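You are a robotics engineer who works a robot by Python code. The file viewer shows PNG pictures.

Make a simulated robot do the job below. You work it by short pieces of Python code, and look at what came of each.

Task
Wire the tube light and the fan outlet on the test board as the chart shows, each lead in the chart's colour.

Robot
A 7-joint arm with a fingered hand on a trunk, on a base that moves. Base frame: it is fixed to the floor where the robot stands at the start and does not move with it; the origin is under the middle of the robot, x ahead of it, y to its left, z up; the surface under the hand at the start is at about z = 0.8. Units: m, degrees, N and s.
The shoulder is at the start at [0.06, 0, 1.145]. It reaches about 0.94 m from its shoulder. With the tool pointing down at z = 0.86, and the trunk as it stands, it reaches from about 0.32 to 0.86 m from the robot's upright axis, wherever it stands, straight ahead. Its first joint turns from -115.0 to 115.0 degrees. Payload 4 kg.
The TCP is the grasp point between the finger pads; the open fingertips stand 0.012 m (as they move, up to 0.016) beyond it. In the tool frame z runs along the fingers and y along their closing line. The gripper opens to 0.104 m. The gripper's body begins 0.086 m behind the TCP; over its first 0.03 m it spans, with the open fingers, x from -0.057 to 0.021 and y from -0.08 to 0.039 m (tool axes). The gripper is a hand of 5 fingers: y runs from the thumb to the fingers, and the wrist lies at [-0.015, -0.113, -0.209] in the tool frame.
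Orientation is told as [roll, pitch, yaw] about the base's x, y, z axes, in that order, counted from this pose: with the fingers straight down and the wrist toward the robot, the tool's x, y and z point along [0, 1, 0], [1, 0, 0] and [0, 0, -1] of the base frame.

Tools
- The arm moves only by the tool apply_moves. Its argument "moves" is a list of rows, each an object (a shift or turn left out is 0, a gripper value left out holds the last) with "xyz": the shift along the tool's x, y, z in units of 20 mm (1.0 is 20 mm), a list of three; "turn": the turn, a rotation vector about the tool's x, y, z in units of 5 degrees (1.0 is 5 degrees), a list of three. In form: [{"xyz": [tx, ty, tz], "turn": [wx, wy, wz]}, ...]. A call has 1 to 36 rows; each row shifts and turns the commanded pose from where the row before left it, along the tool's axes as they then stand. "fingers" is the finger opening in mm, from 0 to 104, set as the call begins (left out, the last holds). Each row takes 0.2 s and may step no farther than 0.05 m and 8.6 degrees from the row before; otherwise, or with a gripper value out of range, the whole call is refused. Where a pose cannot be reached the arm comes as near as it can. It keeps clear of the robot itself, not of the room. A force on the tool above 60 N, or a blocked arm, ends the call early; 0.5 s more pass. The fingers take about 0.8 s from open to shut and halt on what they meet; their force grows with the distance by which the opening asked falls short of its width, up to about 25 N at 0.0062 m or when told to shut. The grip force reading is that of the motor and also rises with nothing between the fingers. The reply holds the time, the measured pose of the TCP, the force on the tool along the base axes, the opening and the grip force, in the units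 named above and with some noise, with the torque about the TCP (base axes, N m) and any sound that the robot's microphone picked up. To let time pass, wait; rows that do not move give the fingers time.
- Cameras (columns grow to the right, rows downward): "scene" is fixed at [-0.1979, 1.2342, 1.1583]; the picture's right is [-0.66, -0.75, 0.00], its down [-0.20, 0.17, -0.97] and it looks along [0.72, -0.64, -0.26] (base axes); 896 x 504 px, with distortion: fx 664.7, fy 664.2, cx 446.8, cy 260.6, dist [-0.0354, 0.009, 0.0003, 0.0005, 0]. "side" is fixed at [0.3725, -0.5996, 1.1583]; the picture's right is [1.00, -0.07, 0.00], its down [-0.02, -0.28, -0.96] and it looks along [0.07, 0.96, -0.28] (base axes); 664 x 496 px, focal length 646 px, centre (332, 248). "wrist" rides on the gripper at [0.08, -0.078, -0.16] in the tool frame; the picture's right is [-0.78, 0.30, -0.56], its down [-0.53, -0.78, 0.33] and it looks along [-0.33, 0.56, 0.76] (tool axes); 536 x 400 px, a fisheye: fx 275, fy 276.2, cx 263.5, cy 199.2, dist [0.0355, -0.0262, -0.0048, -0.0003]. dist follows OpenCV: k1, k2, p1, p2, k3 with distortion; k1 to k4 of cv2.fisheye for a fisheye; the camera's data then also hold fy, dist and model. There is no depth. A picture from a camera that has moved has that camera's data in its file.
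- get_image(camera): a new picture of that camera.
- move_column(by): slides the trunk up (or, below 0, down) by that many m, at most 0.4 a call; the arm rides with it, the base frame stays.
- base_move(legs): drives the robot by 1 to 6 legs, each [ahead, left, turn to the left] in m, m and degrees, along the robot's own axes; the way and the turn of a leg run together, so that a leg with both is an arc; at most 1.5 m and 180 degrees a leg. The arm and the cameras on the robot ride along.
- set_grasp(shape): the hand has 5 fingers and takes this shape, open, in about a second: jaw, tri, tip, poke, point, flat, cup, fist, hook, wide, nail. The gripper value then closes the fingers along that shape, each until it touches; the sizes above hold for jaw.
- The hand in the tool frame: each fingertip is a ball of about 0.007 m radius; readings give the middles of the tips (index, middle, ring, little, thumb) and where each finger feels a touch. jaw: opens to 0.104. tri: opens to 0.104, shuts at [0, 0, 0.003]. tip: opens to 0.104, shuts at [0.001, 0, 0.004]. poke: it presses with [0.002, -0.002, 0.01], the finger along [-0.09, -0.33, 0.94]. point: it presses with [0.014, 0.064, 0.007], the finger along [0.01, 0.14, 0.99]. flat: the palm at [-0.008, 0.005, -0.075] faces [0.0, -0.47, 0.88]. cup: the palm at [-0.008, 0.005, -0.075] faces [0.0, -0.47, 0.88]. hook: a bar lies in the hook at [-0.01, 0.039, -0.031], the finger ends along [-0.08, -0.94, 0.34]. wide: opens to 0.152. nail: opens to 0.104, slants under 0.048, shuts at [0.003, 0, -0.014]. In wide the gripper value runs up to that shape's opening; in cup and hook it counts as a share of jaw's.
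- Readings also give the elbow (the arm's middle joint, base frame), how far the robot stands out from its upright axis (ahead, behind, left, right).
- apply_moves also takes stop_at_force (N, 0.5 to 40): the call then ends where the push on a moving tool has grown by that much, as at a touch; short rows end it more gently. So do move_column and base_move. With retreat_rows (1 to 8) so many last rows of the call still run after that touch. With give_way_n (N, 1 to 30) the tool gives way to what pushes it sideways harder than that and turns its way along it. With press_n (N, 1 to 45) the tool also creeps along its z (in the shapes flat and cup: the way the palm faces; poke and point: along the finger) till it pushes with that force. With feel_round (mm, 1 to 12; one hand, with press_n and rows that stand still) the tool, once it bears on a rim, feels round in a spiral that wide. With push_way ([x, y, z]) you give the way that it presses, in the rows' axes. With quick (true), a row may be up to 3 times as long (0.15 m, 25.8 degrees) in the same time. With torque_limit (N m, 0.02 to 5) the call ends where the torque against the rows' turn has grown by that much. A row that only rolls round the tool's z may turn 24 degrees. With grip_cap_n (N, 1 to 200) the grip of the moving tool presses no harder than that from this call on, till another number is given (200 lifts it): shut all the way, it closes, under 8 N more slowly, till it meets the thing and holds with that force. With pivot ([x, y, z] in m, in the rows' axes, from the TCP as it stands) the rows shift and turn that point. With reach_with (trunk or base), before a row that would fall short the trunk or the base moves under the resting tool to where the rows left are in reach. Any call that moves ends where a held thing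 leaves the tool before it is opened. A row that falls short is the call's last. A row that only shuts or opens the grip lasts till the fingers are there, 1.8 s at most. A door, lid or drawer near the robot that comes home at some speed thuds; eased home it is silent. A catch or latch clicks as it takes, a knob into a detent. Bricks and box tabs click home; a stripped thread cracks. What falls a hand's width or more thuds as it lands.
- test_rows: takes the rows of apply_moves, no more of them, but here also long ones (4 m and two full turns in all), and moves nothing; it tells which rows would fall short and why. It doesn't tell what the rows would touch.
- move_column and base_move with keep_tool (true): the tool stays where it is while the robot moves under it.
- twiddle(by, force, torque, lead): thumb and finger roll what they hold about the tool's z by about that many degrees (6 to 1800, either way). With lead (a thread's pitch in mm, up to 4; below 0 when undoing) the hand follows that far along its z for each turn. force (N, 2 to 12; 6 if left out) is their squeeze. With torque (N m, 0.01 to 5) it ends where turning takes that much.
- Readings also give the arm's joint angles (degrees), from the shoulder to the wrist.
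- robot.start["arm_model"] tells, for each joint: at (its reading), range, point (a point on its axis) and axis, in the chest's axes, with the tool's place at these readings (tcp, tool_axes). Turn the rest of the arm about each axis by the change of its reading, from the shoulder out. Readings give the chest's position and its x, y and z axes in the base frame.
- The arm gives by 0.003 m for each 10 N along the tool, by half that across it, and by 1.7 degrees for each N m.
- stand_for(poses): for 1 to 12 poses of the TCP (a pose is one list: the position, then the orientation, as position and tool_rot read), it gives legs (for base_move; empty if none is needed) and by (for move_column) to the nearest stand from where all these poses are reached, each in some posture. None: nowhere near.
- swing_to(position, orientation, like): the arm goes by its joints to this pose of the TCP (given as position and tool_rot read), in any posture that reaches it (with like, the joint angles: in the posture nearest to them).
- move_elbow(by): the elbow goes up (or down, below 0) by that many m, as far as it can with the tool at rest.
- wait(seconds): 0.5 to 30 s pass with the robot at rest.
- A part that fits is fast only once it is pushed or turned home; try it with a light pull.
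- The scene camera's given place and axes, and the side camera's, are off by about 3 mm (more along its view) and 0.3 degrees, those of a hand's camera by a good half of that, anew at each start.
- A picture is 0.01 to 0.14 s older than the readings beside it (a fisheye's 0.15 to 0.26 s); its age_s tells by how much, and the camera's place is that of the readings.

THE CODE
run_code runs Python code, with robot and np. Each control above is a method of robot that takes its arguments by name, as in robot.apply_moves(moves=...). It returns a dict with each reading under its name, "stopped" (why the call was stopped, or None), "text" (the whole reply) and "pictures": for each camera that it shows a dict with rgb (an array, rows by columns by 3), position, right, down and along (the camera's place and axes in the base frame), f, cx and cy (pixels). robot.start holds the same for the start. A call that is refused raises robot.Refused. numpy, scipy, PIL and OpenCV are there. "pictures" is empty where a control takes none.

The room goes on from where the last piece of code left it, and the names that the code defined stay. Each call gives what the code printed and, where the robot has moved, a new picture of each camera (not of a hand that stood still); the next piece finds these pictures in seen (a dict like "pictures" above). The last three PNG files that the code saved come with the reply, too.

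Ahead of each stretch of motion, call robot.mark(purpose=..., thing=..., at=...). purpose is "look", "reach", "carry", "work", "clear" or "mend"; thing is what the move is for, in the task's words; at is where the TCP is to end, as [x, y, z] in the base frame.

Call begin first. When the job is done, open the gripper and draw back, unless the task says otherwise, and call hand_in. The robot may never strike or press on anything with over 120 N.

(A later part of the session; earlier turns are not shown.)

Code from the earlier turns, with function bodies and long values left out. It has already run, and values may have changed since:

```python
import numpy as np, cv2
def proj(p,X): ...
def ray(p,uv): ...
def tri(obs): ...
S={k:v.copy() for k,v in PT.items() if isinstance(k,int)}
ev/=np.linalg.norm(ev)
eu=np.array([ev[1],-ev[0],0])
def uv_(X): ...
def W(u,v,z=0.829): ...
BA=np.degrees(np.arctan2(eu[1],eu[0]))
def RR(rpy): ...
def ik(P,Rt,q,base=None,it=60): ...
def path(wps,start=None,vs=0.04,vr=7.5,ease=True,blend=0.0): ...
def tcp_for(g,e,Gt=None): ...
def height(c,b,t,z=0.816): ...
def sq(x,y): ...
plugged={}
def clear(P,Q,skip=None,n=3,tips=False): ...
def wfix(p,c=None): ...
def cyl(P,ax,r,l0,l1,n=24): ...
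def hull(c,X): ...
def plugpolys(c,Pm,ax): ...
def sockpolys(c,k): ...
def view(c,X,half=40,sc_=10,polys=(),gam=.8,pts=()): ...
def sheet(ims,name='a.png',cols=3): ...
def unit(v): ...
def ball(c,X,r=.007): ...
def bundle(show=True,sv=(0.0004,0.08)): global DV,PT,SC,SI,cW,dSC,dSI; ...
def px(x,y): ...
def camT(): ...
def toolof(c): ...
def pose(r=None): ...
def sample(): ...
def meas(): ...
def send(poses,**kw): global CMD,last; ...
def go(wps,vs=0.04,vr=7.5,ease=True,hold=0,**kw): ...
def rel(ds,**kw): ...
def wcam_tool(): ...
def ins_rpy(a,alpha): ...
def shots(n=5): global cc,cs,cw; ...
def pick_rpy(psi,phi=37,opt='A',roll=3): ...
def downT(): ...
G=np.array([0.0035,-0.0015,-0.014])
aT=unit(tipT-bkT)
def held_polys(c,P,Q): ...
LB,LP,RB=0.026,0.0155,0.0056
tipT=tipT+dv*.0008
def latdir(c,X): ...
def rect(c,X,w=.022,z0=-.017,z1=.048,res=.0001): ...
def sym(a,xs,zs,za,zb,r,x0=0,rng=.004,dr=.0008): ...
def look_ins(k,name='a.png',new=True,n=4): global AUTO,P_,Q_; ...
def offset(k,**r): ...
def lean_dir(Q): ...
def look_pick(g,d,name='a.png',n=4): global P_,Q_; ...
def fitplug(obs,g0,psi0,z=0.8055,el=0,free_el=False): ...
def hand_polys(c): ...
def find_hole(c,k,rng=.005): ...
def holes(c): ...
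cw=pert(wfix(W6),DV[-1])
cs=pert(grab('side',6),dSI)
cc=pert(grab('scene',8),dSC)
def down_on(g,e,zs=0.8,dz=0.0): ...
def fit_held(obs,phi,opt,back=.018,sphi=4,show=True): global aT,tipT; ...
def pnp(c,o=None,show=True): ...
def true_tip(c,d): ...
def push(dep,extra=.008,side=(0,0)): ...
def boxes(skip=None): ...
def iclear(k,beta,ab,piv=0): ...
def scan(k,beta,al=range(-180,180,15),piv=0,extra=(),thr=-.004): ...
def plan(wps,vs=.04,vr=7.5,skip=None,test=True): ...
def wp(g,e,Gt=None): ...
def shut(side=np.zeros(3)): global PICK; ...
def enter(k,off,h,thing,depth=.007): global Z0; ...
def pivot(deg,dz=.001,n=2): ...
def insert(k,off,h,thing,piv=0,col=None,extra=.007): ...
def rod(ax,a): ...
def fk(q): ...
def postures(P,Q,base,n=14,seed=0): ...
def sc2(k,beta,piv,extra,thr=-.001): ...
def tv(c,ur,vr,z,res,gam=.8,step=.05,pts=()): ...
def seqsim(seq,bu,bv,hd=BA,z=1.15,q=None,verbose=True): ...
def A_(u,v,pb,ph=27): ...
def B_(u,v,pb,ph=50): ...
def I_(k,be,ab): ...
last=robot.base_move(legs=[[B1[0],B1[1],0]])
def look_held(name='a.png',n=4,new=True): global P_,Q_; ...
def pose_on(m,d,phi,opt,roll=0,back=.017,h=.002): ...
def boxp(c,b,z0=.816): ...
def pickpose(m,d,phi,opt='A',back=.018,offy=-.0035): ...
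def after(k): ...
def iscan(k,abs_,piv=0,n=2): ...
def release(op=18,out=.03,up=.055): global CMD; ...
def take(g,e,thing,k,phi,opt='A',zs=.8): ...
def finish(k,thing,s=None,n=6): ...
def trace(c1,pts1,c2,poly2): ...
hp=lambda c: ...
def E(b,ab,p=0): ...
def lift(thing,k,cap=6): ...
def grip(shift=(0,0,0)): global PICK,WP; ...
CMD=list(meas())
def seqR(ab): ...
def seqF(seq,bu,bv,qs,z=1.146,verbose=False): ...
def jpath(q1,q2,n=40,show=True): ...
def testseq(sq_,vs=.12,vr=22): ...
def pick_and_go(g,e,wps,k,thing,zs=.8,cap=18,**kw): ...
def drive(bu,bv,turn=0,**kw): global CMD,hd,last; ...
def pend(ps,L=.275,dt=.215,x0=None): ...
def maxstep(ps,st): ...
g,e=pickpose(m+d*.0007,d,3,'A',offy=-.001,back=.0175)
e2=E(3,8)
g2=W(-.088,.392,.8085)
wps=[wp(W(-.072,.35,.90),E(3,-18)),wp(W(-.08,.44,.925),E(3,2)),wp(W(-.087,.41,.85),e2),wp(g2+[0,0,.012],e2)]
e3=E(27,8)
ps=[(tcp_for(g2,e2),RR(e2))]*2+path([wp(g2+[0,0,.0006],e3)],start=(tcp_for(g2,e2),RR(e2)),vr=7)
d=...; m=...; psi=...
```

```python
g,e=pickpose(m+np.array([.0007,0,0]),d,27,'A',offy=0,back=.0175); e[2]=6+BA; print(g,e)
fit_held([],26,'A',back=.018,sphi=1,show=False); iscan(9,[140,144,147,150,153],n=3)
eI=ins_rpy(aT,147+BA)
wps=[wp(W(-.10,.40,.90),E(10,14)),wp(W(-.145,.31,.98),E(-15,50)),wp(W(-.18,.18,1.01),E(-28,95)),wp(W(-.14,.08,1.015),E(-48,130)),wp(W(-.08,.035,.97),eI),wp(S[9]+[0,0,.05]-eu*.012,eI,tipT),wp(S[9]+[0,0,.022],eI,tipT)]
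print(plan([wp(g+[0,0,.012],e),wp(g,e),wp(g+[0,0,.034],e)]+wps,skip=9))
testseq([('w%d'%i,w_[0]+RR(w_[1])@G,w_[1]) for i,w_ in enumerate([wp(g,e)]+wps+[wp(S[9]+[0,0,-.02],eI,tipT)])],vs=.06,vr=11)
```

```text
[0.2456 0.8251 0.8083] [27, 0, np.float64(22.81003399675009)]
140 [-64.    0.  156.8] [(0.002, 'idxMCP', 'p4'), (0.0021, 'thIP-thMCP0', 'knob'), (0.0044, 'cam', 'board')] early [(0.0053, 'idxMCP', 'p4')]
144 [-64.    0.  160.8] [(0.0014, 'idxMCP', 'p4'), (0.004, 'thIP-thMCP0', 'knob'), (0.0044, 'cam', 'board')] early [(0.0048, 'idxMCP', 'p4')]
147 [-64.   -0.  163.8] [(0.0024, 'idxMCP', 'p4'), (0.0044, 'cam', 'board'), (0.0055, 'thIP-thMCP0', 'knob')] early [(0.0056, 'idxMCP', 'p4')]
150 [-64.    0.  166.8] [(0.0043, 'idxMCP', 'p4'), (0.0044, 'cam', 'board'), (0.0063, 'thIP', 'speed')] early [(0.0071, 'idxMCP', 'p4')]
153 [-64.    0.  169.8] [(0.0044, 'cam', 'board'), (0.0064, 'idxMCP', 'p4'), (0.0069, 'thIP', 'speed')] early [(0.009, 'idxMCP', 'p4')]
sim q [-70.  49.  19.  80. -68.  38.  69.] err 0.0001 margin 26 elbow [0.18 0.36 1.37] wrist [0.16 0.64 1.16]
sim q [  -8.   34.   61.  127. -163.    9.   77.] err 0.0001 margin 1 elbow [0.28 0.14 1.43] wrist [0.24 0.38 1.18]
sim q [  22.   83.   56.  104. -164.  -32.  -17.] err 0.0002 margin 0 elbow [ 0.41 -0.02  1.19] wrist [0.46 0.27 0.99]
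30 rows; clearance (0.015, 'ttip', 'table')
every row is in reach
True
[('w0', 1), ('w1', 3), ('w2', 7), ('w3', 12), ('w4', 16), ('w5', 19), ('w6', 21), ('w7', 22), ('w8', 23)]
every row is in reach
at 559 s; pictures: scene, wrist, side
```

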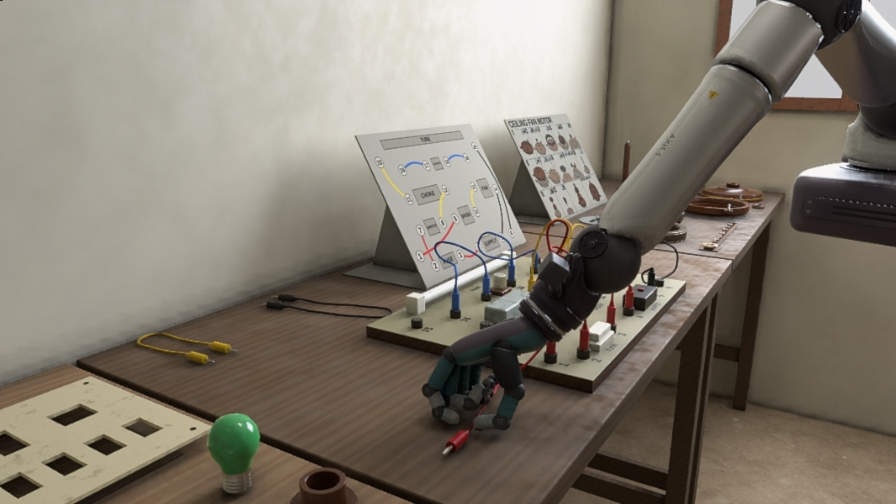

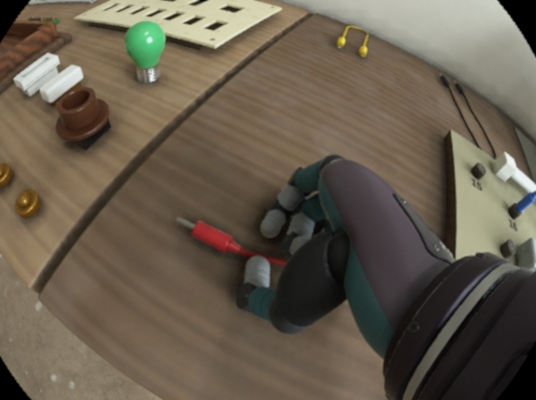

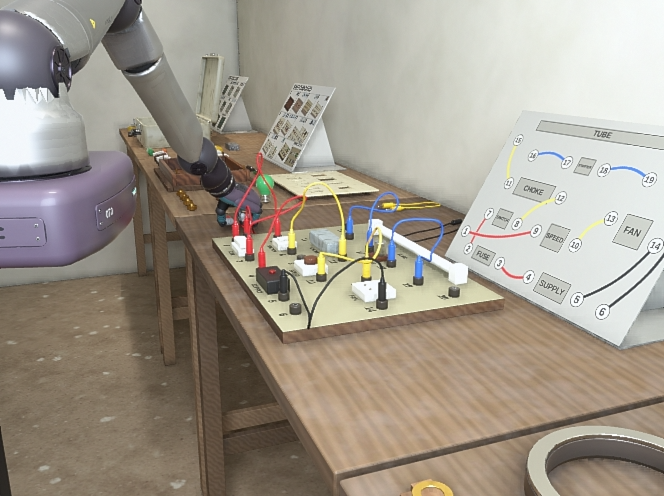

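```python
fit_held([],27.5,'A',back=.018,sphi=1,show=False); iscan(9,[151,154,157,160],n=4)
eI=ins_rpy(aT,154+BA); qa=np.array(last['joint angles']); bu,bv=uv_(np.r_[last['robot x, y, heading'][:2],0])
def cont(wps,q,vs=.04,vr=7.5,every=3,start=None):
    ps=path(wps,start=start or tuple(CMD),vs=vs,vr=vr)
    for i,(P,Q) in enumerate(ps):
        q,er,pts=ik(P,Q,q)
        if i%every==0 or i==len(ps)-1: print(i,q.round(0),'%.3f'%er,'elbow',np.round(uv_(pts[3]),2),pts[3][2].round(2),clear(P,Q,9,1))
end=[wp(W(-.08,.035,.97),eI),wp(S[9]+[0,0,.05]-eu*.012,eI,tipT),wp(S[9]+[0,0,.022],eI,tipT)]
wX=[wp(g,e),wp(W(-.10,.40,.90),E(10,14)),wp(W(-.145,.31,.98),E(-8,55)),wp(W(-.18,.18,1.01),E(-8,110)),wp(W(-.14,.08,1.015),E(-30,150))]+end
wY=[wp(g,e),wp(W(-.10,.40,.90),E(5,12)),wp(W(-.145,.31,.98),E(-35,45)),wp(W(-.18,.18,1.01),E(-55,90)),wp(W(-.14,.08,1.015),E(-62,135))]+end
cont(wX,qa); print(); cont(wY,qa)
```

```text
151 [-62.5   0.  167.8] [(0.0052, 'idxMCP', 'p4'), (0.0066, 'thIP', 'speed'), (0.0082, 'thIP-thMCP0', 'knob'), (0.0089, 'cam', 'board')] early [(0.0088, 'idxMCP', 'p4')]
154 [-62.5   0.  170.8] [(0.0072, 'thIP', 'speed'), (0.0074, 'idxMCP', 'p4'), (0.0089, 'cam', 'board'), (0.0095, 'thIP-thMCP1', 'knob')] early [(0.0106, 'idxMCP', 'p4')]
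157 [-62.5   0.  173.8] [(0.0041, 'cam', 'fan'), (0.0081, 'thIP', 'speed'), (0.0089, 'cam', 'board'), (0.0097, 'idxMCP', 'p4')] early [(0.0122, 'idxPIP-idxMCP1', 'p4')]
160 [-62.5   0.  176.8] [(-0.0034, 'cam', 'fan'), (0.0089, 'cam', 'board'), (0.0091, 'ttip-thIP0', 'speed'), (0.01, 'thCMC', 'p10')] early [(0.0074, 'cam', 'fan')]
0 [-84.  75.  -9.  63. -80.  13. 147.] 0.000 elbow [-0.32  0.1 ] 1.23 [(0.0013, 'ttip', 'table')]
3 [-73.  64.  14.  63. -64.  36.  97.] 0.000 elbow [-0.28  0.05] 1.3 [(0.0965, 'ttip', 'table')]
6 [-69.  54.  19.  74. -65.  37.  76.] 0.000 elbow [-0.28  0.01] 1.35 [(0.1454, 'ttip', 'table')]
9 [-62.  44.  24.  89. -69.  26.  59.] 0.000 elbow [-0.28 -0.04] 1.39 [(0.1367, 'thIP', 'p1')]
12 [-41.  41.  41. 100. -63.  17.  27.] 0.000 elbow [-0.24 -0.12] 1.41 [(0.1346, 'thIP', 'p2')]
15 [-15.  52.  68. 105. -55.  25. -12.] 0.000 elbow [-0.18 -0.22] 1.36 [(0.1377, 'ttip', 'p2')]
18 [ -3.  66.  83. 106. -51.  41. -43.] 0.000 elbow [-0.14 -0.29] 1.29 [(0.147, 'ttip', 'p2')]
21 [  6.  76.  90. 107. -50.  52. -71.] 0.000 elbow [-0.14 -0.34] 1.23 [(0.1454, 'ttip', 'p3')]
24 [ 18.  88.  95. 110. -53.  55. -98.] 0.000 elbow [-0.16 -0.41] 1.15 [(0.1399, 'itip', 'p3')]
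27 [  29.  107.   95.  111.  -56.   54. -124.] 0.000 elbow [-0.22 -0.45] 1.04 [(0.116, 'idxDIP', 'p3')]
30 [  32.  119.   89.  101.  -58.   57. -142.] 0.000 elbow [-0.25 -0.44] 0.98 [(0.0386, 'idxPIP-idxMCP1', 'p4')]
31 [  32.  120.   88.   99.  -58.   58. -144.] 0.000 elbow [-0.25 -0.44] 0.97 [(0.031, 'idxPIP-idxMCP1', 'p4')]

0 [-84.  75.  -9.  63. -81.  13. 147.] 0.000 elbow [-0.32  0.1 ] 1.23 [(0.0013, 'ttip', 'table')]
3 [-75.  67.  14.  58. -63.  41.  98.] 0.000 elbow [-0.28  0.06] 1.28 [(0.0833, 'ttip', 'table')]
6 [-76.  63.  17.  58. -62.  55.  76.] 0.000 elbow [-0.3   0.05] 1.3 [(0.1313, 'ttip', 'table')]
9 [-79.  56.  15.  69. -69.  58.  66.] 0.000 elbow [-0.32  0.04] 1.34 [(0.1448, 'ttip-thIP0', 'p1')]
12 [-82.  45.  11.  89. -82.  51.  65.] 0.000 elbow [-0.35  0.01] 1.39 [(0.1374, 'ttip', 'p1')]
15 [ -83.   34.    6.  112. -110.   43.   77.] 0.000 elbow [-0.38 -0.03] 1.43 [(0.1377, 'ttip', 'p2')]
18 [ -74.   27.    7.  130. -153.   43.   97.] 0.000 elbow [-0.37 -0.08] 1.46 [(0.1447, 'itip', 'p2')]
21 [   8.   71.   78.  138. -164.   42.   26.] 0.000 elbow [-0.15 -0.35] 1.26 [(0.1441, 'thIP', 'p3')]
24 [  27.   71.   76.  129. -164.   -4.    7.] 0.000 elbow [-0.21 -0.44] 1.26 [(0.1421, 'ttip', 'p3')]
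27 [  22.   72.   60.  107. -164.  -40.   -8.] 0.000 elbow [-0.19 -0.42] 1.25 [(0.0903, 'cam', 'p5')]
30 [  18.   80.   53.   99. -164.  -41.  -16.] 0.000 elbow [-0.17 -0.41] 1.21 [(0.031, 'idxPIP-idxMCP1', 'p4')]
at 559 s; pictures: none, as the robot has not moved
```

```python
gN=CMD[0]+CMD[1]@G
go([wp(gN+[0,0,.011]+(g-gN)*.15,E(27,7.5)),wp(g+[0,0,.012]-(g-gN)*.1,e),wp(np.r_[g[:2],.8085],e)],vs=.011)
shots(1); look_pick(m,d)
```

```text
t 560.3 stop None pos [0.2446, 0.8292, 0.7937] rot [26.9, -0.1, 22.9] F [-0.8, -1.1, 0.7] T [0.02, 0.01, 0.03] gap 0.0163 gf 0.0 q [-82.6, 76.1, -4.8, 60.4, -78.7, 16.2, 142.3]
    joints allow a turn about the tool's z of: [60.0, 0.0]
    off cmd mm [-0.9  0.1 -0.8] deg [-0.06 -0.14  0.18]
at 560 s; pictures: scene, wrist, side, a.png
```

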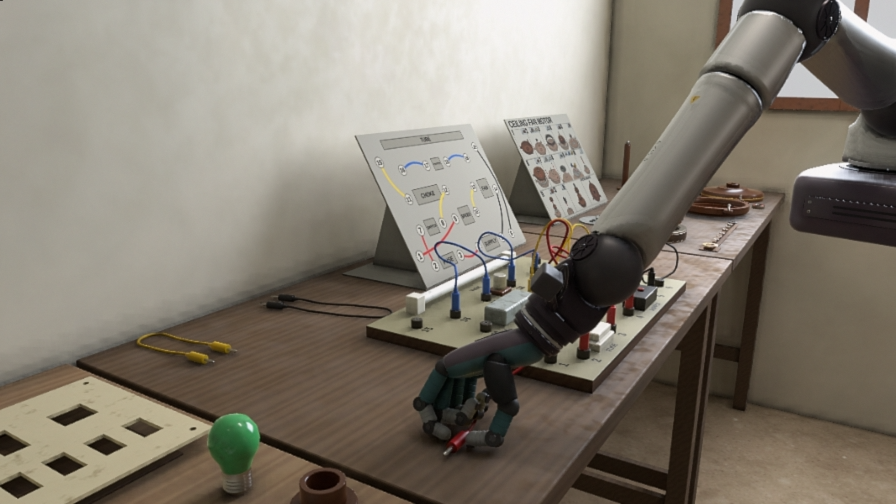

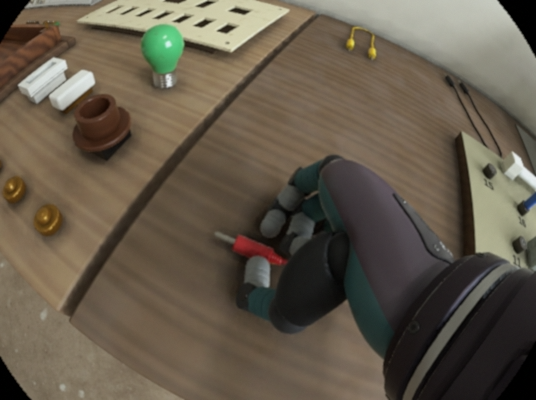

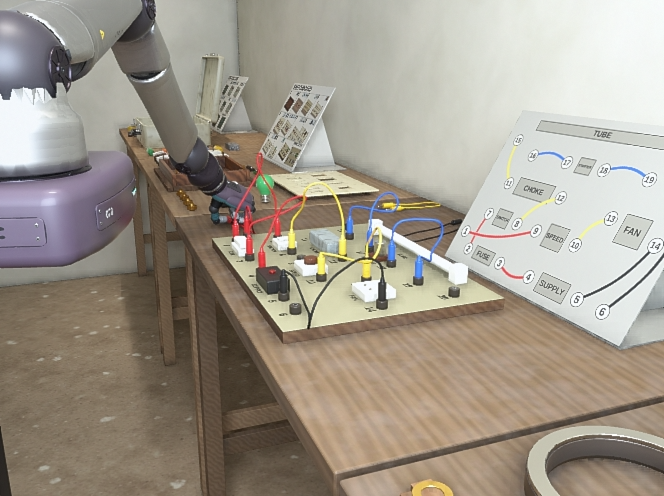

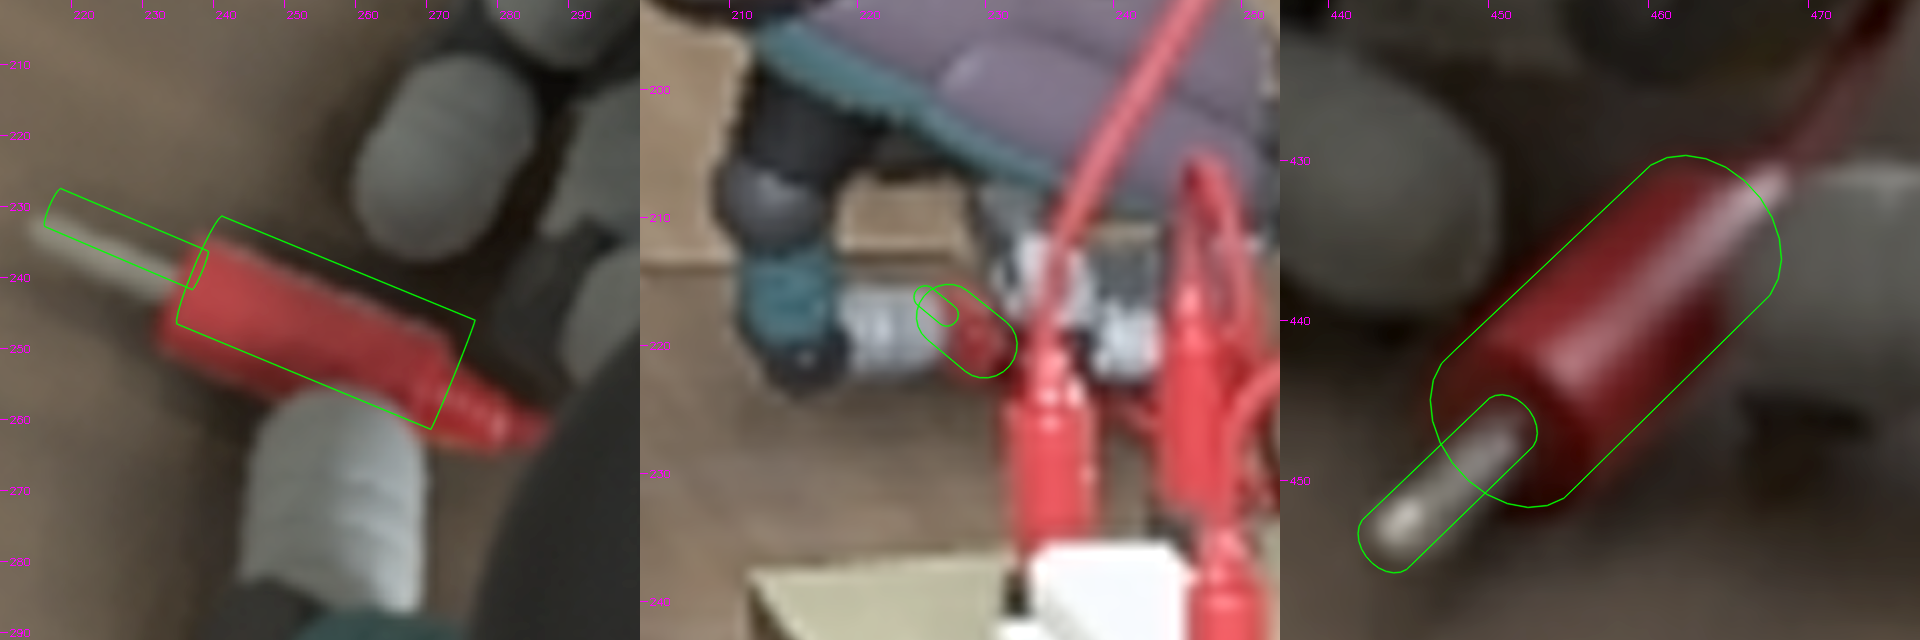

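```python
fit_held([],27,'A',back=.019,sphi=1,show=False); eI=ins_rpy(aT,154+BA)
wps=[wp(W(-.105,.39,.91),E(8,18)),wp(W(-.145,.31,.98),E(-8,58)),wp(W(-.18,.18,1.01),E(-10,110)),wp(W(-.14,.08,1.015),E(-32,148)),wp(W(-.078,.033,.978),eI)]
if plan(wps,skip=9):
    grip()
    if last['finger_gap']>.004:
        lift('red lead, second plug',9,cap=18)
        if last['finger_gap']>.003:
            go(wps); shots(1); shots(2); P_,Q_=meas()
            X=W(-.08,.06,.92); sheet([view(cs,X,65,4.9),view(cc,X,70,4.5),view(cw,(200,240),110,2.9)],'a.png')
```

```text
sim q [-57.  43.  28.  92. -69.  22.  50.] err 0.0001 margin 32 elbow [0.22 0.31 1.4 ] wrist [0.2  0.59 1.18]
sim q [  5.  72.  88. 110. -52.  46. -63.] err 0.0001 margin 42 elbow [0.42 0.09 1.25] wrist [0.34 0.42 1.21]
sim q [  32.  111.   95.  108.  -54.   56. -132.] err 0.0000 margin 40 elbow [ 0.37 -0.06  1.02] wrist [0.46 0.28 1.08]
28 rows; clearance (0.0562, 'ttip', 'table')
every row is in reach
t 561.0 stop None pos [0.2449, 0.8295, 0.7932] rot [26.9, -0.2, 23.1] F [-0.6, 0.2, 3.7] T [-0.01, 0.0, 0.01] gap 0.0168 gf 0.0 q [-82.6, 76.3, -4.9, 60.2, -78.7, 16.1, 142.5]
    mean force: [-0.43, 0.21, 1.66]
    touch: [[-0.0026, 0.0184, -0.0076], -, -, -, [-0.0024, -0.0193, -0.0081]]
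    joints allow a turn about the tool's z of: [60.0, 0.0]
t 562.7 stop None pos [0.2452, 0.8292, 0.7932] rot [26.9, -0.3, 23.1] F [0.4, 0.2, 4.7] T [0.0, -0.05, 0.0] gap 0.0069 gf 4.3 q [-82.7, 76.4, -5.1, 60.1, -78.8, 16.1, 142.7]
    mean force: [0.26, 0.31, 3.21]
    touch: [[0.0007, 0.0084, -0.0106], -, -, -, [0.0022, -0.0072, -0.0136]]
    joints allow a turn about the tool's z of: [60.0, 0.0]
G at pick [0.2449 0.8245 0.8077] [0.0042, 0.0095, -0.0132] [0.0023, -0.0132, -0.0162]
t 563.8 stop None pos [0.2455, 0.8285, 0.8108] rot [27.0, -0.1, 23.2] F [1.1, -0.9, -0.5] T [-0.01, -0.02, 0.0] gap 0.0073 gf 3.5 q [-82.1, 74.0, -3.8, 61.7, -77.5, 16.8, 140.0]
    touch: [[0.0039, 0.0053, -0.0134], -, -, -, [0.002, -0.0069, -0.014]]
    joints allow a turn about the tool's z of: [60.0, 0.0]
    off cmd mm [ 0.2  0.5 -2. ] deg [-0.03  0.14  0.08]
t 564.8 stop None pos [0.2451, 0.8302, 0.827] rot [27.0, -0.1, 23.2] F [-0.3, 0.5, 0.2] T [0.06, 0.0, -0.02] gap 0.0057 gf 8.7 q [-81.4, 71.9, -2.6, 62.9, -76.2, 17.5, 137.5]
    touch: [[0.0038, 0.0035, -0.0127], -, -, -, [0.0008, -0.0083, -0.0127]]
    joints allow a turn about the tool's z of: [60.0, 0.0]
    off cmd mm [ 0.2  0.7 -0.8] deg [0.03 0.11 0.08]
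t 570.9 stop None pos [0.3747, 0.4694, 0.9732] rot [-63.1, -0.2, 170.3] F [0.4, 0.4, -0.1] T [0.02, 0.02, -0.06] gap 0.0052 gf 8.5 q [31.7, 110.9, 93.9, 109.2, -54.4, 54.0, -131.9]
    touch: [[0.0029, 0.0038, -0.0117], -, -, -, [0.0028, -0.0076, -0.0115]]
    joints allow a turn about the tool's z of: [0.0, -170.0]
    off cmd mm [-0.2 -2.9 -2.7] deg [ 0.11  0.18 -0.54]
at 571 s; pictures: scene, wrist, side, a.png
```

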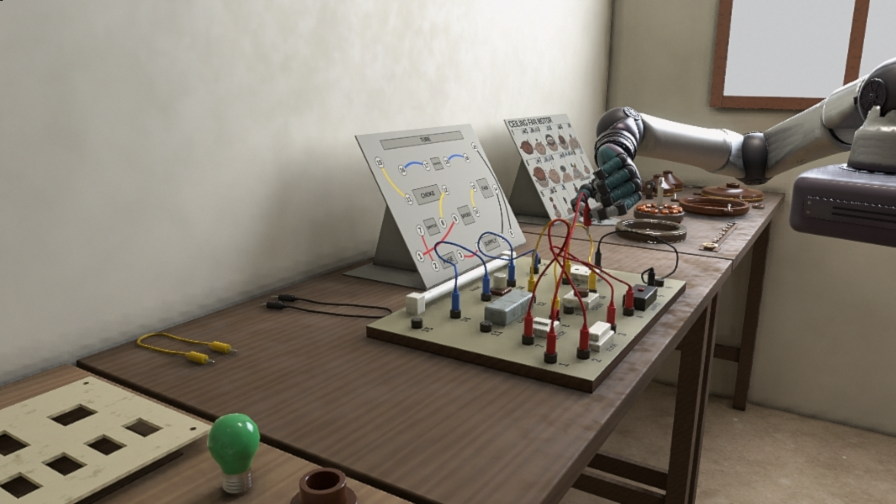

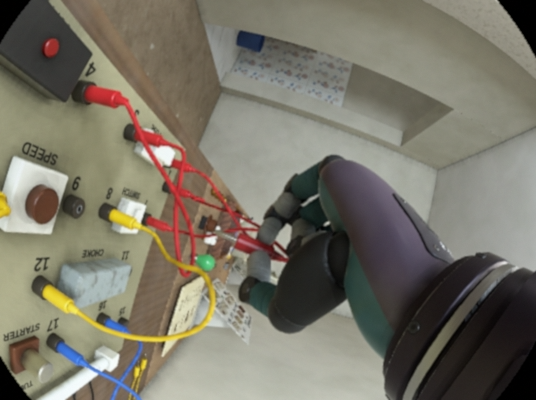

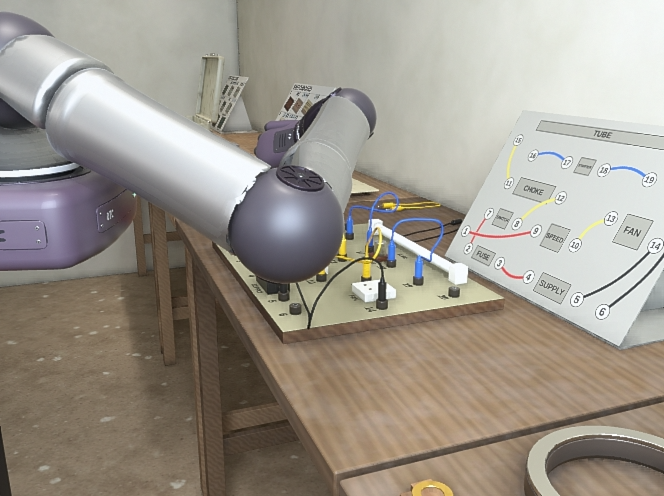

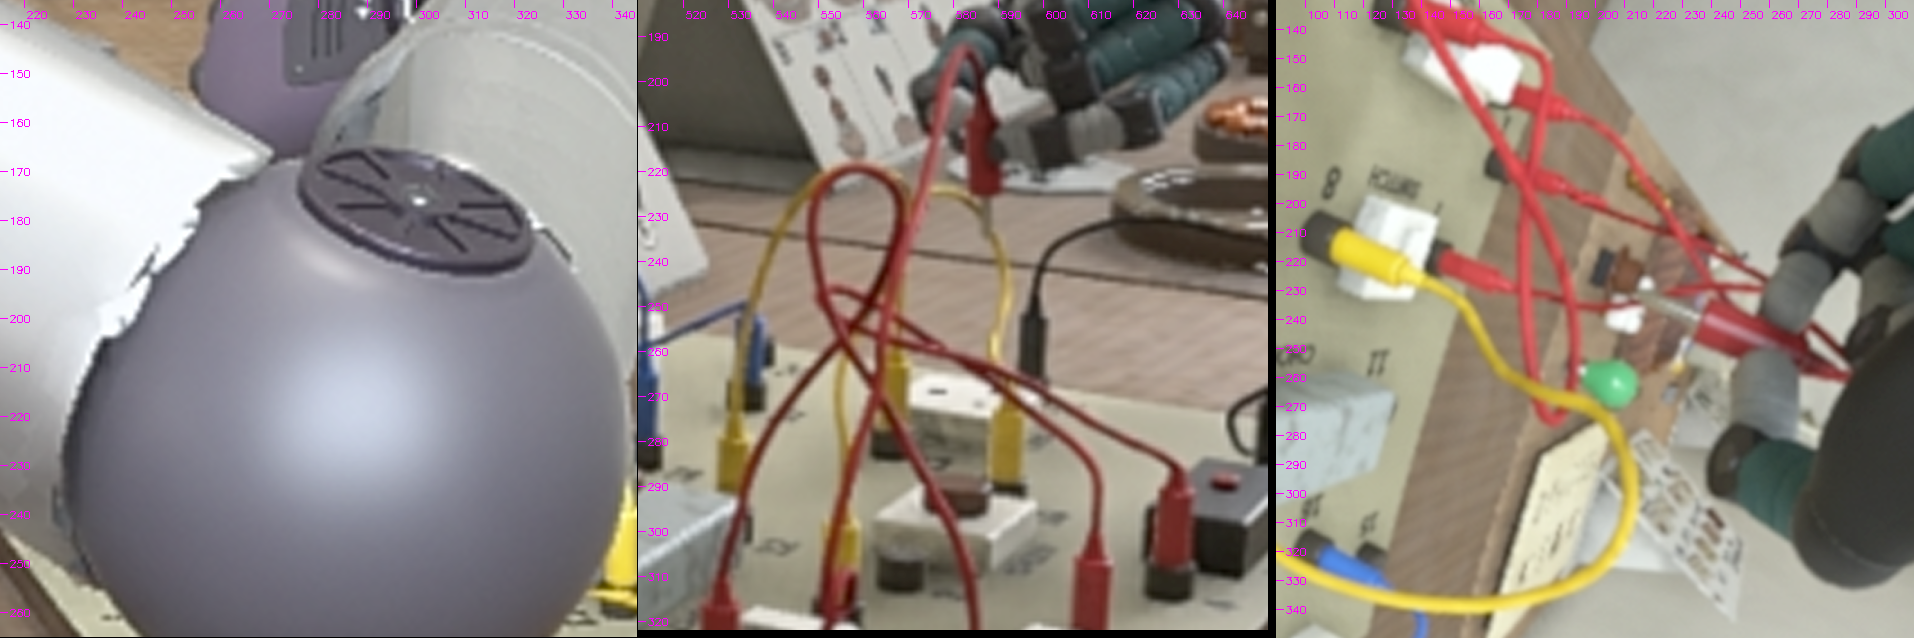

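```python
print('strand from 4'); trace(cw,[(128,103),(150,148),(168,175),(185,198),(196,225),(198,250),(192,272)],cc,[(628,288),(620,281),(605,275),(592,266),(580,258),(568,249),(558,244),(551,243),(549,246)])
print('strand from 3'); trace(cw,[(184,150),(182,180),(177,210),(178,240),(183,268)],cc,[(611,296),(608,282),(598,271),(583,261),(570,256),(558,252),(549,246)])
print('yellow 8'); trace(cw,[(143,228),(155,238),(168,252),(185,265),(205,275),(213,300)],cc,[(555,296),(554,280),(555,265),(560,255),(566,243),(568,228),(562,220),(553,219)])
print(uv_(P_+Q_@tipT),(P_+Q_@tipT)[2])
```

```text
strand from 4
(128, 103) [-0.165  0.078] 0.8 err 59.0
(150, 148) [-0.132  0.106] 0.831 err 48.0
(168, 175) [-0.113  0.12 ] 0.856 err 41.3
(185, 198) [-0.097  0.13 ] 0.88 err 34.7
(196, 225) [-0.074  0.136] 0.9 err 31.3
(198, 250) [-0.049  0.137] 0.911 err 24.3
(192, 272) [-0.025  0.133] 0.913 err 30.8
strand from 3
(184, 150) [-0.144  0.119] 0.863 err 14.0
(182, 180) [-0.114  0.126] 0.871 err 27.2
(177, 210) [-0.082  0.129] 0.876 err 39.2
(178, 240) [-0.052  0.131] 0.888 err 35.6
(183, 268) [-0.026  0.131] 0.903 err 34.3
yellow 8
(143, 228) [-0.052  0.117] 0.851 err 15.0
(155, 238) [-0.046  0.123] 0.865 err 15.9
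(168, 252) [-0.037  0.127] 0.882 err 22.2
(185, 265) [-0.03   0.132] 0.903 err 28.0
(205, 275) [-0.027  0.136] 0.927 err 32.9
(213, 300) [-0.005  0.132] 0.944 err 46.8
[-0.0774  0.0327] 0.9407943947363917
at 571 s; pictures: none, as the robot has not moved
```

```python
def trace(c1,pts1,c2,poly2,r0=.08,r1=1.5):
    poly2=np.array(poly2,float); t=np.linspace(0,len(poly2)-1,200); P2=np.c_[np.interp(t,range(len(poly2)),poly2[:,0]),np.interp(t,range(len(poly2)),poly2[:,1])]
    for a in pts1:
        o=np.array(c1['position']); r=ray(c1,np.array(a,float)); r=r[1] if isinstance(r,tuple) else r
        X=o+np.linspace(r0,r1,1500)[:,None]*np.ravel(r)/np.linalg.norm(r); U=proj(c2,X); D=np.linalg.norm(U[:,None]-P2[None],axis=2).min(1); i=np.nanargmin(D)
        print(a,np.round(uv_(X[i]),3),X[i][2].round(3),'err %.1f'%D[i])
print('strand from 4'); trace(cw,[(128,103),(150,148),(168,175),(185,198),(196,225),(198,250),(192,272)],cc,[(628,288),(620,281),(605,275),(592,266),(580,258),(568,249),(558,244),(551,243),(549,246)],r1=.35)
print('strand from 3'); trace(cw,[(184,150),(182,180),(177,210),(178,240),(183,268)],cc,[(611,296),(608,282),(598,271),(583,261),(570,256),(558,252),(549,246)],r1=.35)
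print('yellow 8'); trace(cw,[(143,228),(155,238),(168,252),(185,265),(205,275),(213,300)],cc,[(555,296),(554,280),(555,265),(560,255),(566,243),(568,228),(562,220),(553,219)],r1=.35)
```

```text
strand from 4
(128, 103) [-0.138 -0.003] 0.86 err 2.3
(150, 148) [-0.117  0.02 ] 0.878 err 0.3
(168, 175) [-0.106  0.04 ] 0.89 err 0.2
(185, 198) [-0.094  0.057] 0.903 err 0.2
(196, 225) [-0.077  0.067] 0.917 err 0.1
(198, 250) [-0.058  0.066] 0.926 err 0.1
(192, 272) [-0.041  0.06 ] 0.928 err 0.0
strand from 3
(184, 150) [-0.138  0.09 ] 0.874 err 0.1
(182, 180) [-0.107  0.058] 0.895 err 0.1
(177, 210) [-0.083  0.048] 0.903 err 0.2
(178, 240) [-0.062  0.053] 0.911 err 0.1
(183, 268) [-0.041  0.062] 0.919 err 0.1
yellow 8
(143, 228) [-0.055  0.089] 0.863 err 0.0
(155, 238) [-0.052  0.085] 0.88 err 0.2
(168, 252) [-0.047  0.07 ] 0.901 err 0.0
(185, 265) [-0.049  0.037] 0.926 err 0.1
(205, 275) [-0.048  0.032] 0.943 err 0.0
(213, 300) [-0.036  0.023] 0.955 err 0.0
at 571 s; pictures: none, as the robot has not moved
```

```python
wps=[wp(W(-.072,.024,.915),eI),wp(S[9]+[0,0,.028]-eu*.004-ev*.003,eI,tipT),wp(S[9]+[0,0,.013],eI,tipT)]
if plan(wps,vs=.02,skip=9):
    go(wps,vs=.02); shots(1); look_ins(9,n=2)
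```

```text
sim q [  33.  115.   90.  106.  -56.   55. -138.] err 0.0002 margin 34 elbow [ 0.36 -0.06  0.99] wrist [0.46 0.27 1.03]
sim q [  32.  119.   87.   99.  -57.   57. -145.] err 0.0000 margin 27 elbow [ 0.35 -0.05  0.97] wrist [0.48 0.28 0.99]
sim q [  31.  120.   87.   99.  -57.   57. -145.] err 0.0001 margin 27 elbow [ 0.35 -0.05  0.97] wrist [0.48 0.28 0.98]
7 rows; clearance (0.0239, 'idxPIP-idxMCP1', 'p4')
every row is in reach
t 573.0 stop None pos [0.3971, 0.472, 0.8715] rot [-63.0, -0.2, 170.8] F [0.7, 0.0, -0.4] T [0.02, 0.02, 0.02] gap 0.0052 gf 7.9 q [30.9, 112.4, 80.5, 99.0, -46.9, 50.2, -151.7]
    touch: [[0.0028, 0.0034, -0.0114], -, -, -, [0.0028, -0.007, -0.0122]]
    joints allow a turn about the tool's z of: [0.0, -150.0]
    off cmd mm [-0.2 -1.4 -1. ] deg [ 0.07  0.16 -0.02]
w socket 2.8  body -1.6 (pred -0.6)  pin 0.2 (pred -0.6) l [0.97 0.25]
s socket 3.7  body 0.0 (pred -0.2)  pin -3.7 (pred -0.2) l [ 1.   -0.02]
c socket -0.0  body 2.0 (pred 1.1)  pin 3.5 (pred 1.1) l [-0.79 -0.61]
pred tip-socket mm [-0.3 -1.4 12. ] axis [-0.003  0.001 -1.   ]
at 573 s; pictures: scene, wrist, side, a.png
```

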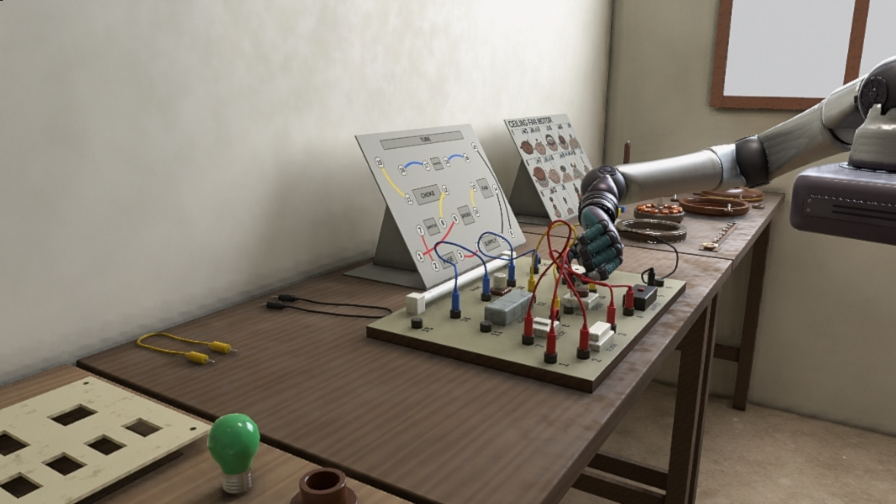

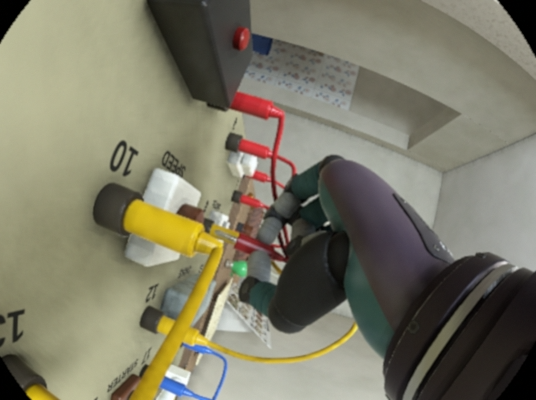

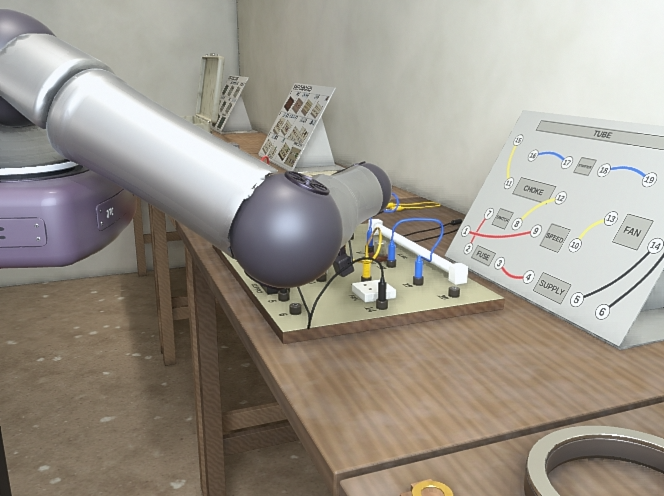

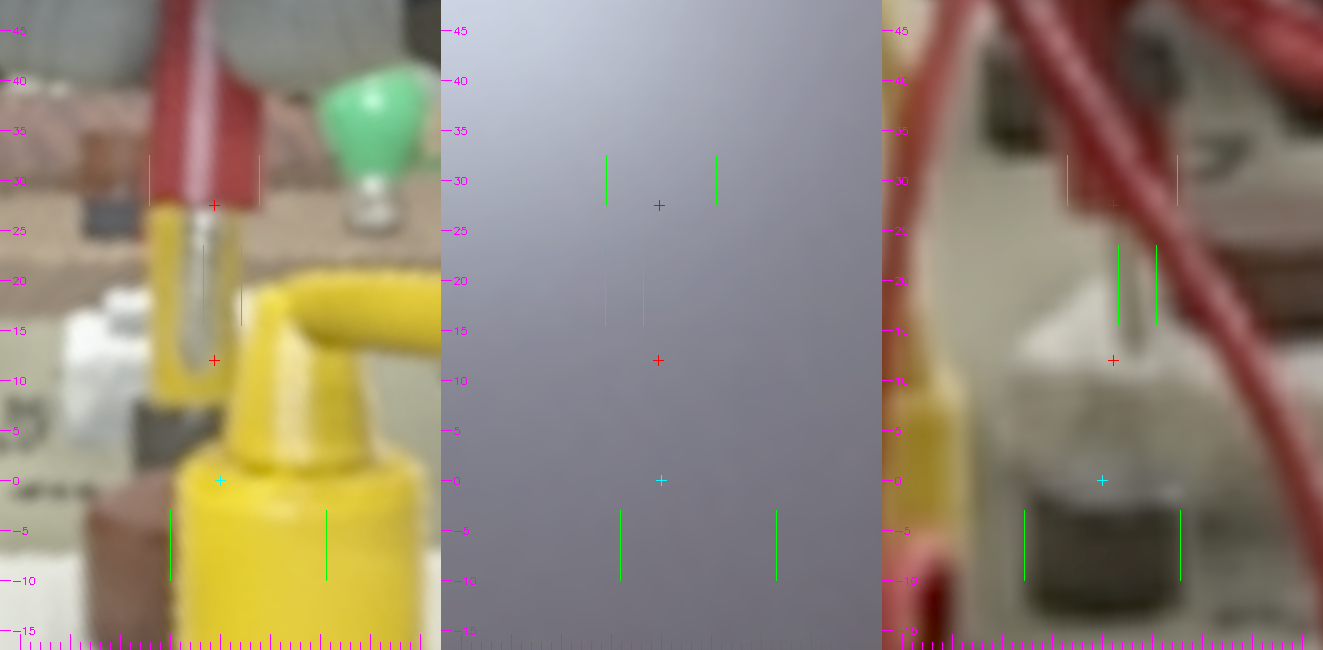

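```python
o=np.array(cw['position']); l=latdir(cw,S[9]); fw=np.cross([0,0,1],l); fw*=np.sign(fw@(S[9]-o))
for k_ in (8,10,3,12):
    r_=S[k_]-o; s_=((S[9]-o)@fw)/(r_@fw); print(k_,'pred lateral mm %.1f'%(((o+r_*s_)-S[9])@l*1000),'scale %.2f'%s_)
pl=[]
for k_ in (8,10,3,12,4): pl+=[hull(cw,cyl(S[k_]+[0,0,.013],np.array([0,0,1.]),RB,-.013,.013))]
sheet([view(cw,(200,215),130,6,pl)],'a.png')
```

```text
8 pred lateral mm -2.3 scale 0.77
10 pred lateral mm 8.6 scale 2.12
3 pred lateral mm -67.8 scale 0.82
12 pred lateral mm 75.1 scale 1.06
at 573 s; pictures: a.png
```

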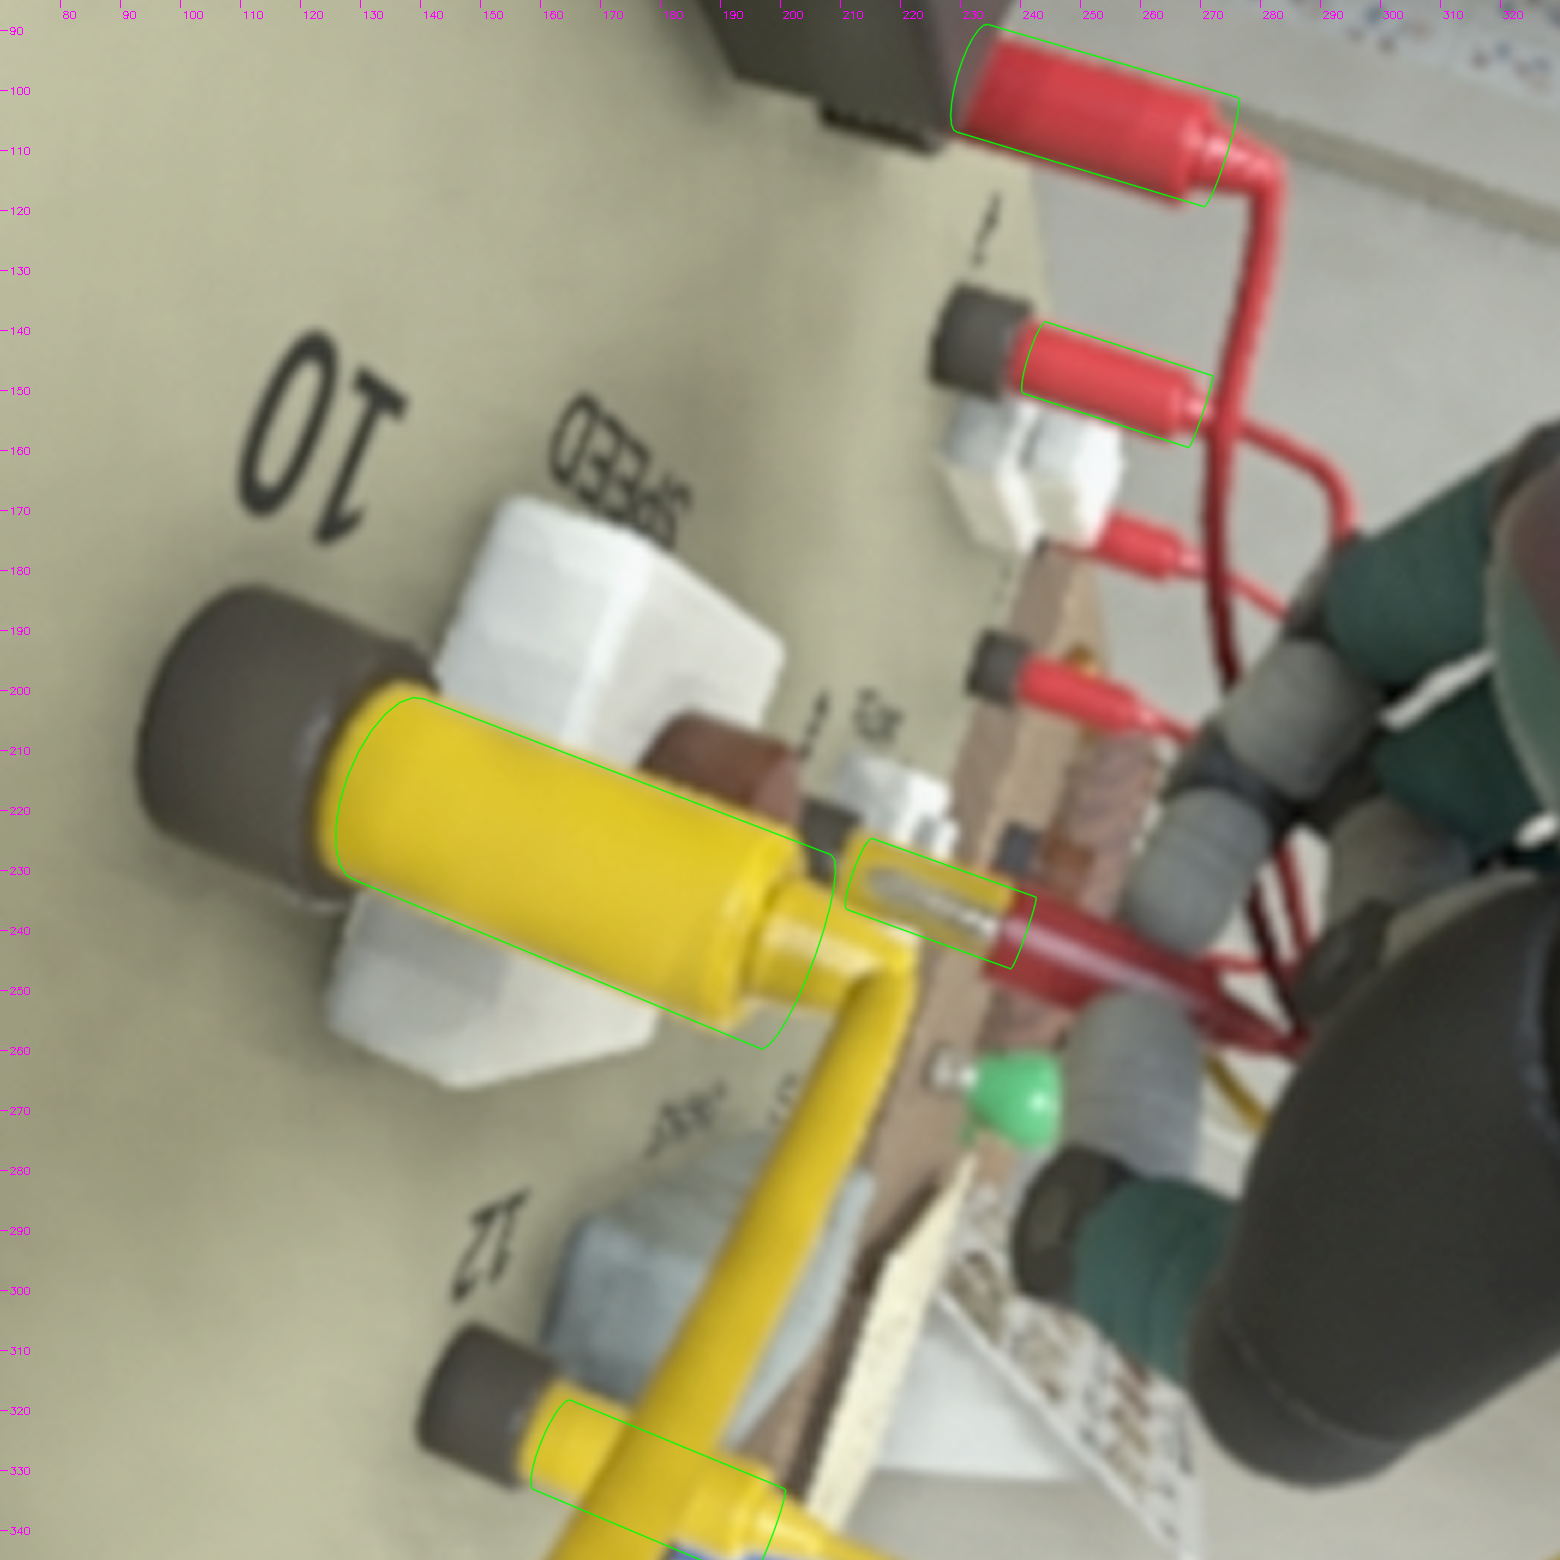

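```python
off=offset(9,w=-1.8,c=3.2); off=np.array([-.001,-.0033,0])
dep=enter(9,off,.012,'red plug into socket 9')
if dep>.004:
    ok=push(min(dep+.001,.008),.008,side=(0,-.001))
    if ok: plugged[9]='red'; print('SNAP')
after(9)
```

```text
offset mm [-1.11 -3.12] resid [-0.05 -0.18 -0.12 -0.26]
t 575.2 stop stopped in row 8: the force on the tool changed by as much as was asked; the commanded pose now lies on the row's line, as far along as the tool got pos [0.3971, 0.4768, 0.8551] rot [-62.9, -0.3, 170.8] F [-1.2, -0.1, 0.5] T [-0.02, 0.03, 0.0] gap 0.0052 gf 13.1 q [29.9, 112.4, 78.1, 97.1, -45.1, 49.0, -154.9]
    touch: [[0.0038, 0.0046, -0.0109], -, -, -, [0.0028, -0.0065, -0.0121]]
    joints allow a turn about the tool's z of: [0.0, -150.0]
    stopped in row 8: the force on the tool changed by as much as was asked; the commanded pose now lies on the row's line, as far along as the tool got
depth mm 4.6
t 578.1 stop stopped in row 11: the force on the tool changed by as much as was asked; the commanded pose now lies on the row's line, as far along as the tool got pos [0.3966, 0.4728, 0.8446] rot [-63.0, -0.6, 170.5] F [-0.3, -3.3, 2.0] T [0.02, 0.05, 0.02] gap 0.0037 gf 25.1 q [29.8, 111.7, 75.9, 96.3, -42.2, 48.0, -158.0]
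    touch: [[0.0029, 0.0048, -0.0101], -, -, -, [0.001, -0.0062, -0.0133]]
    joints allow a turn about the tool's z of: [0.0, -140.0]
    stopped in row 11: the force on the tool changed by as much as was asked; the commanded pose now lies on the row's line, as far along as the tool got
depth mm 15.4
: 0.0037
grasp_force: 25.1
shape: nail
fingertips: [[0.0043, 0.009, -0.0117], [-0.0087, -0.002, -0.0595], [-0.0249, -0.0034, -0.0662], [-0.0376, -0.0059, -0.072], [0.001, -0.0097, -0.0156]]
touch: [[0.0029, 0.0048, -0.0101], -, -, -, [0.001, -0.0062, -0.0133]]
at 578 s; pictures: scene, wrist, side, a.png
```

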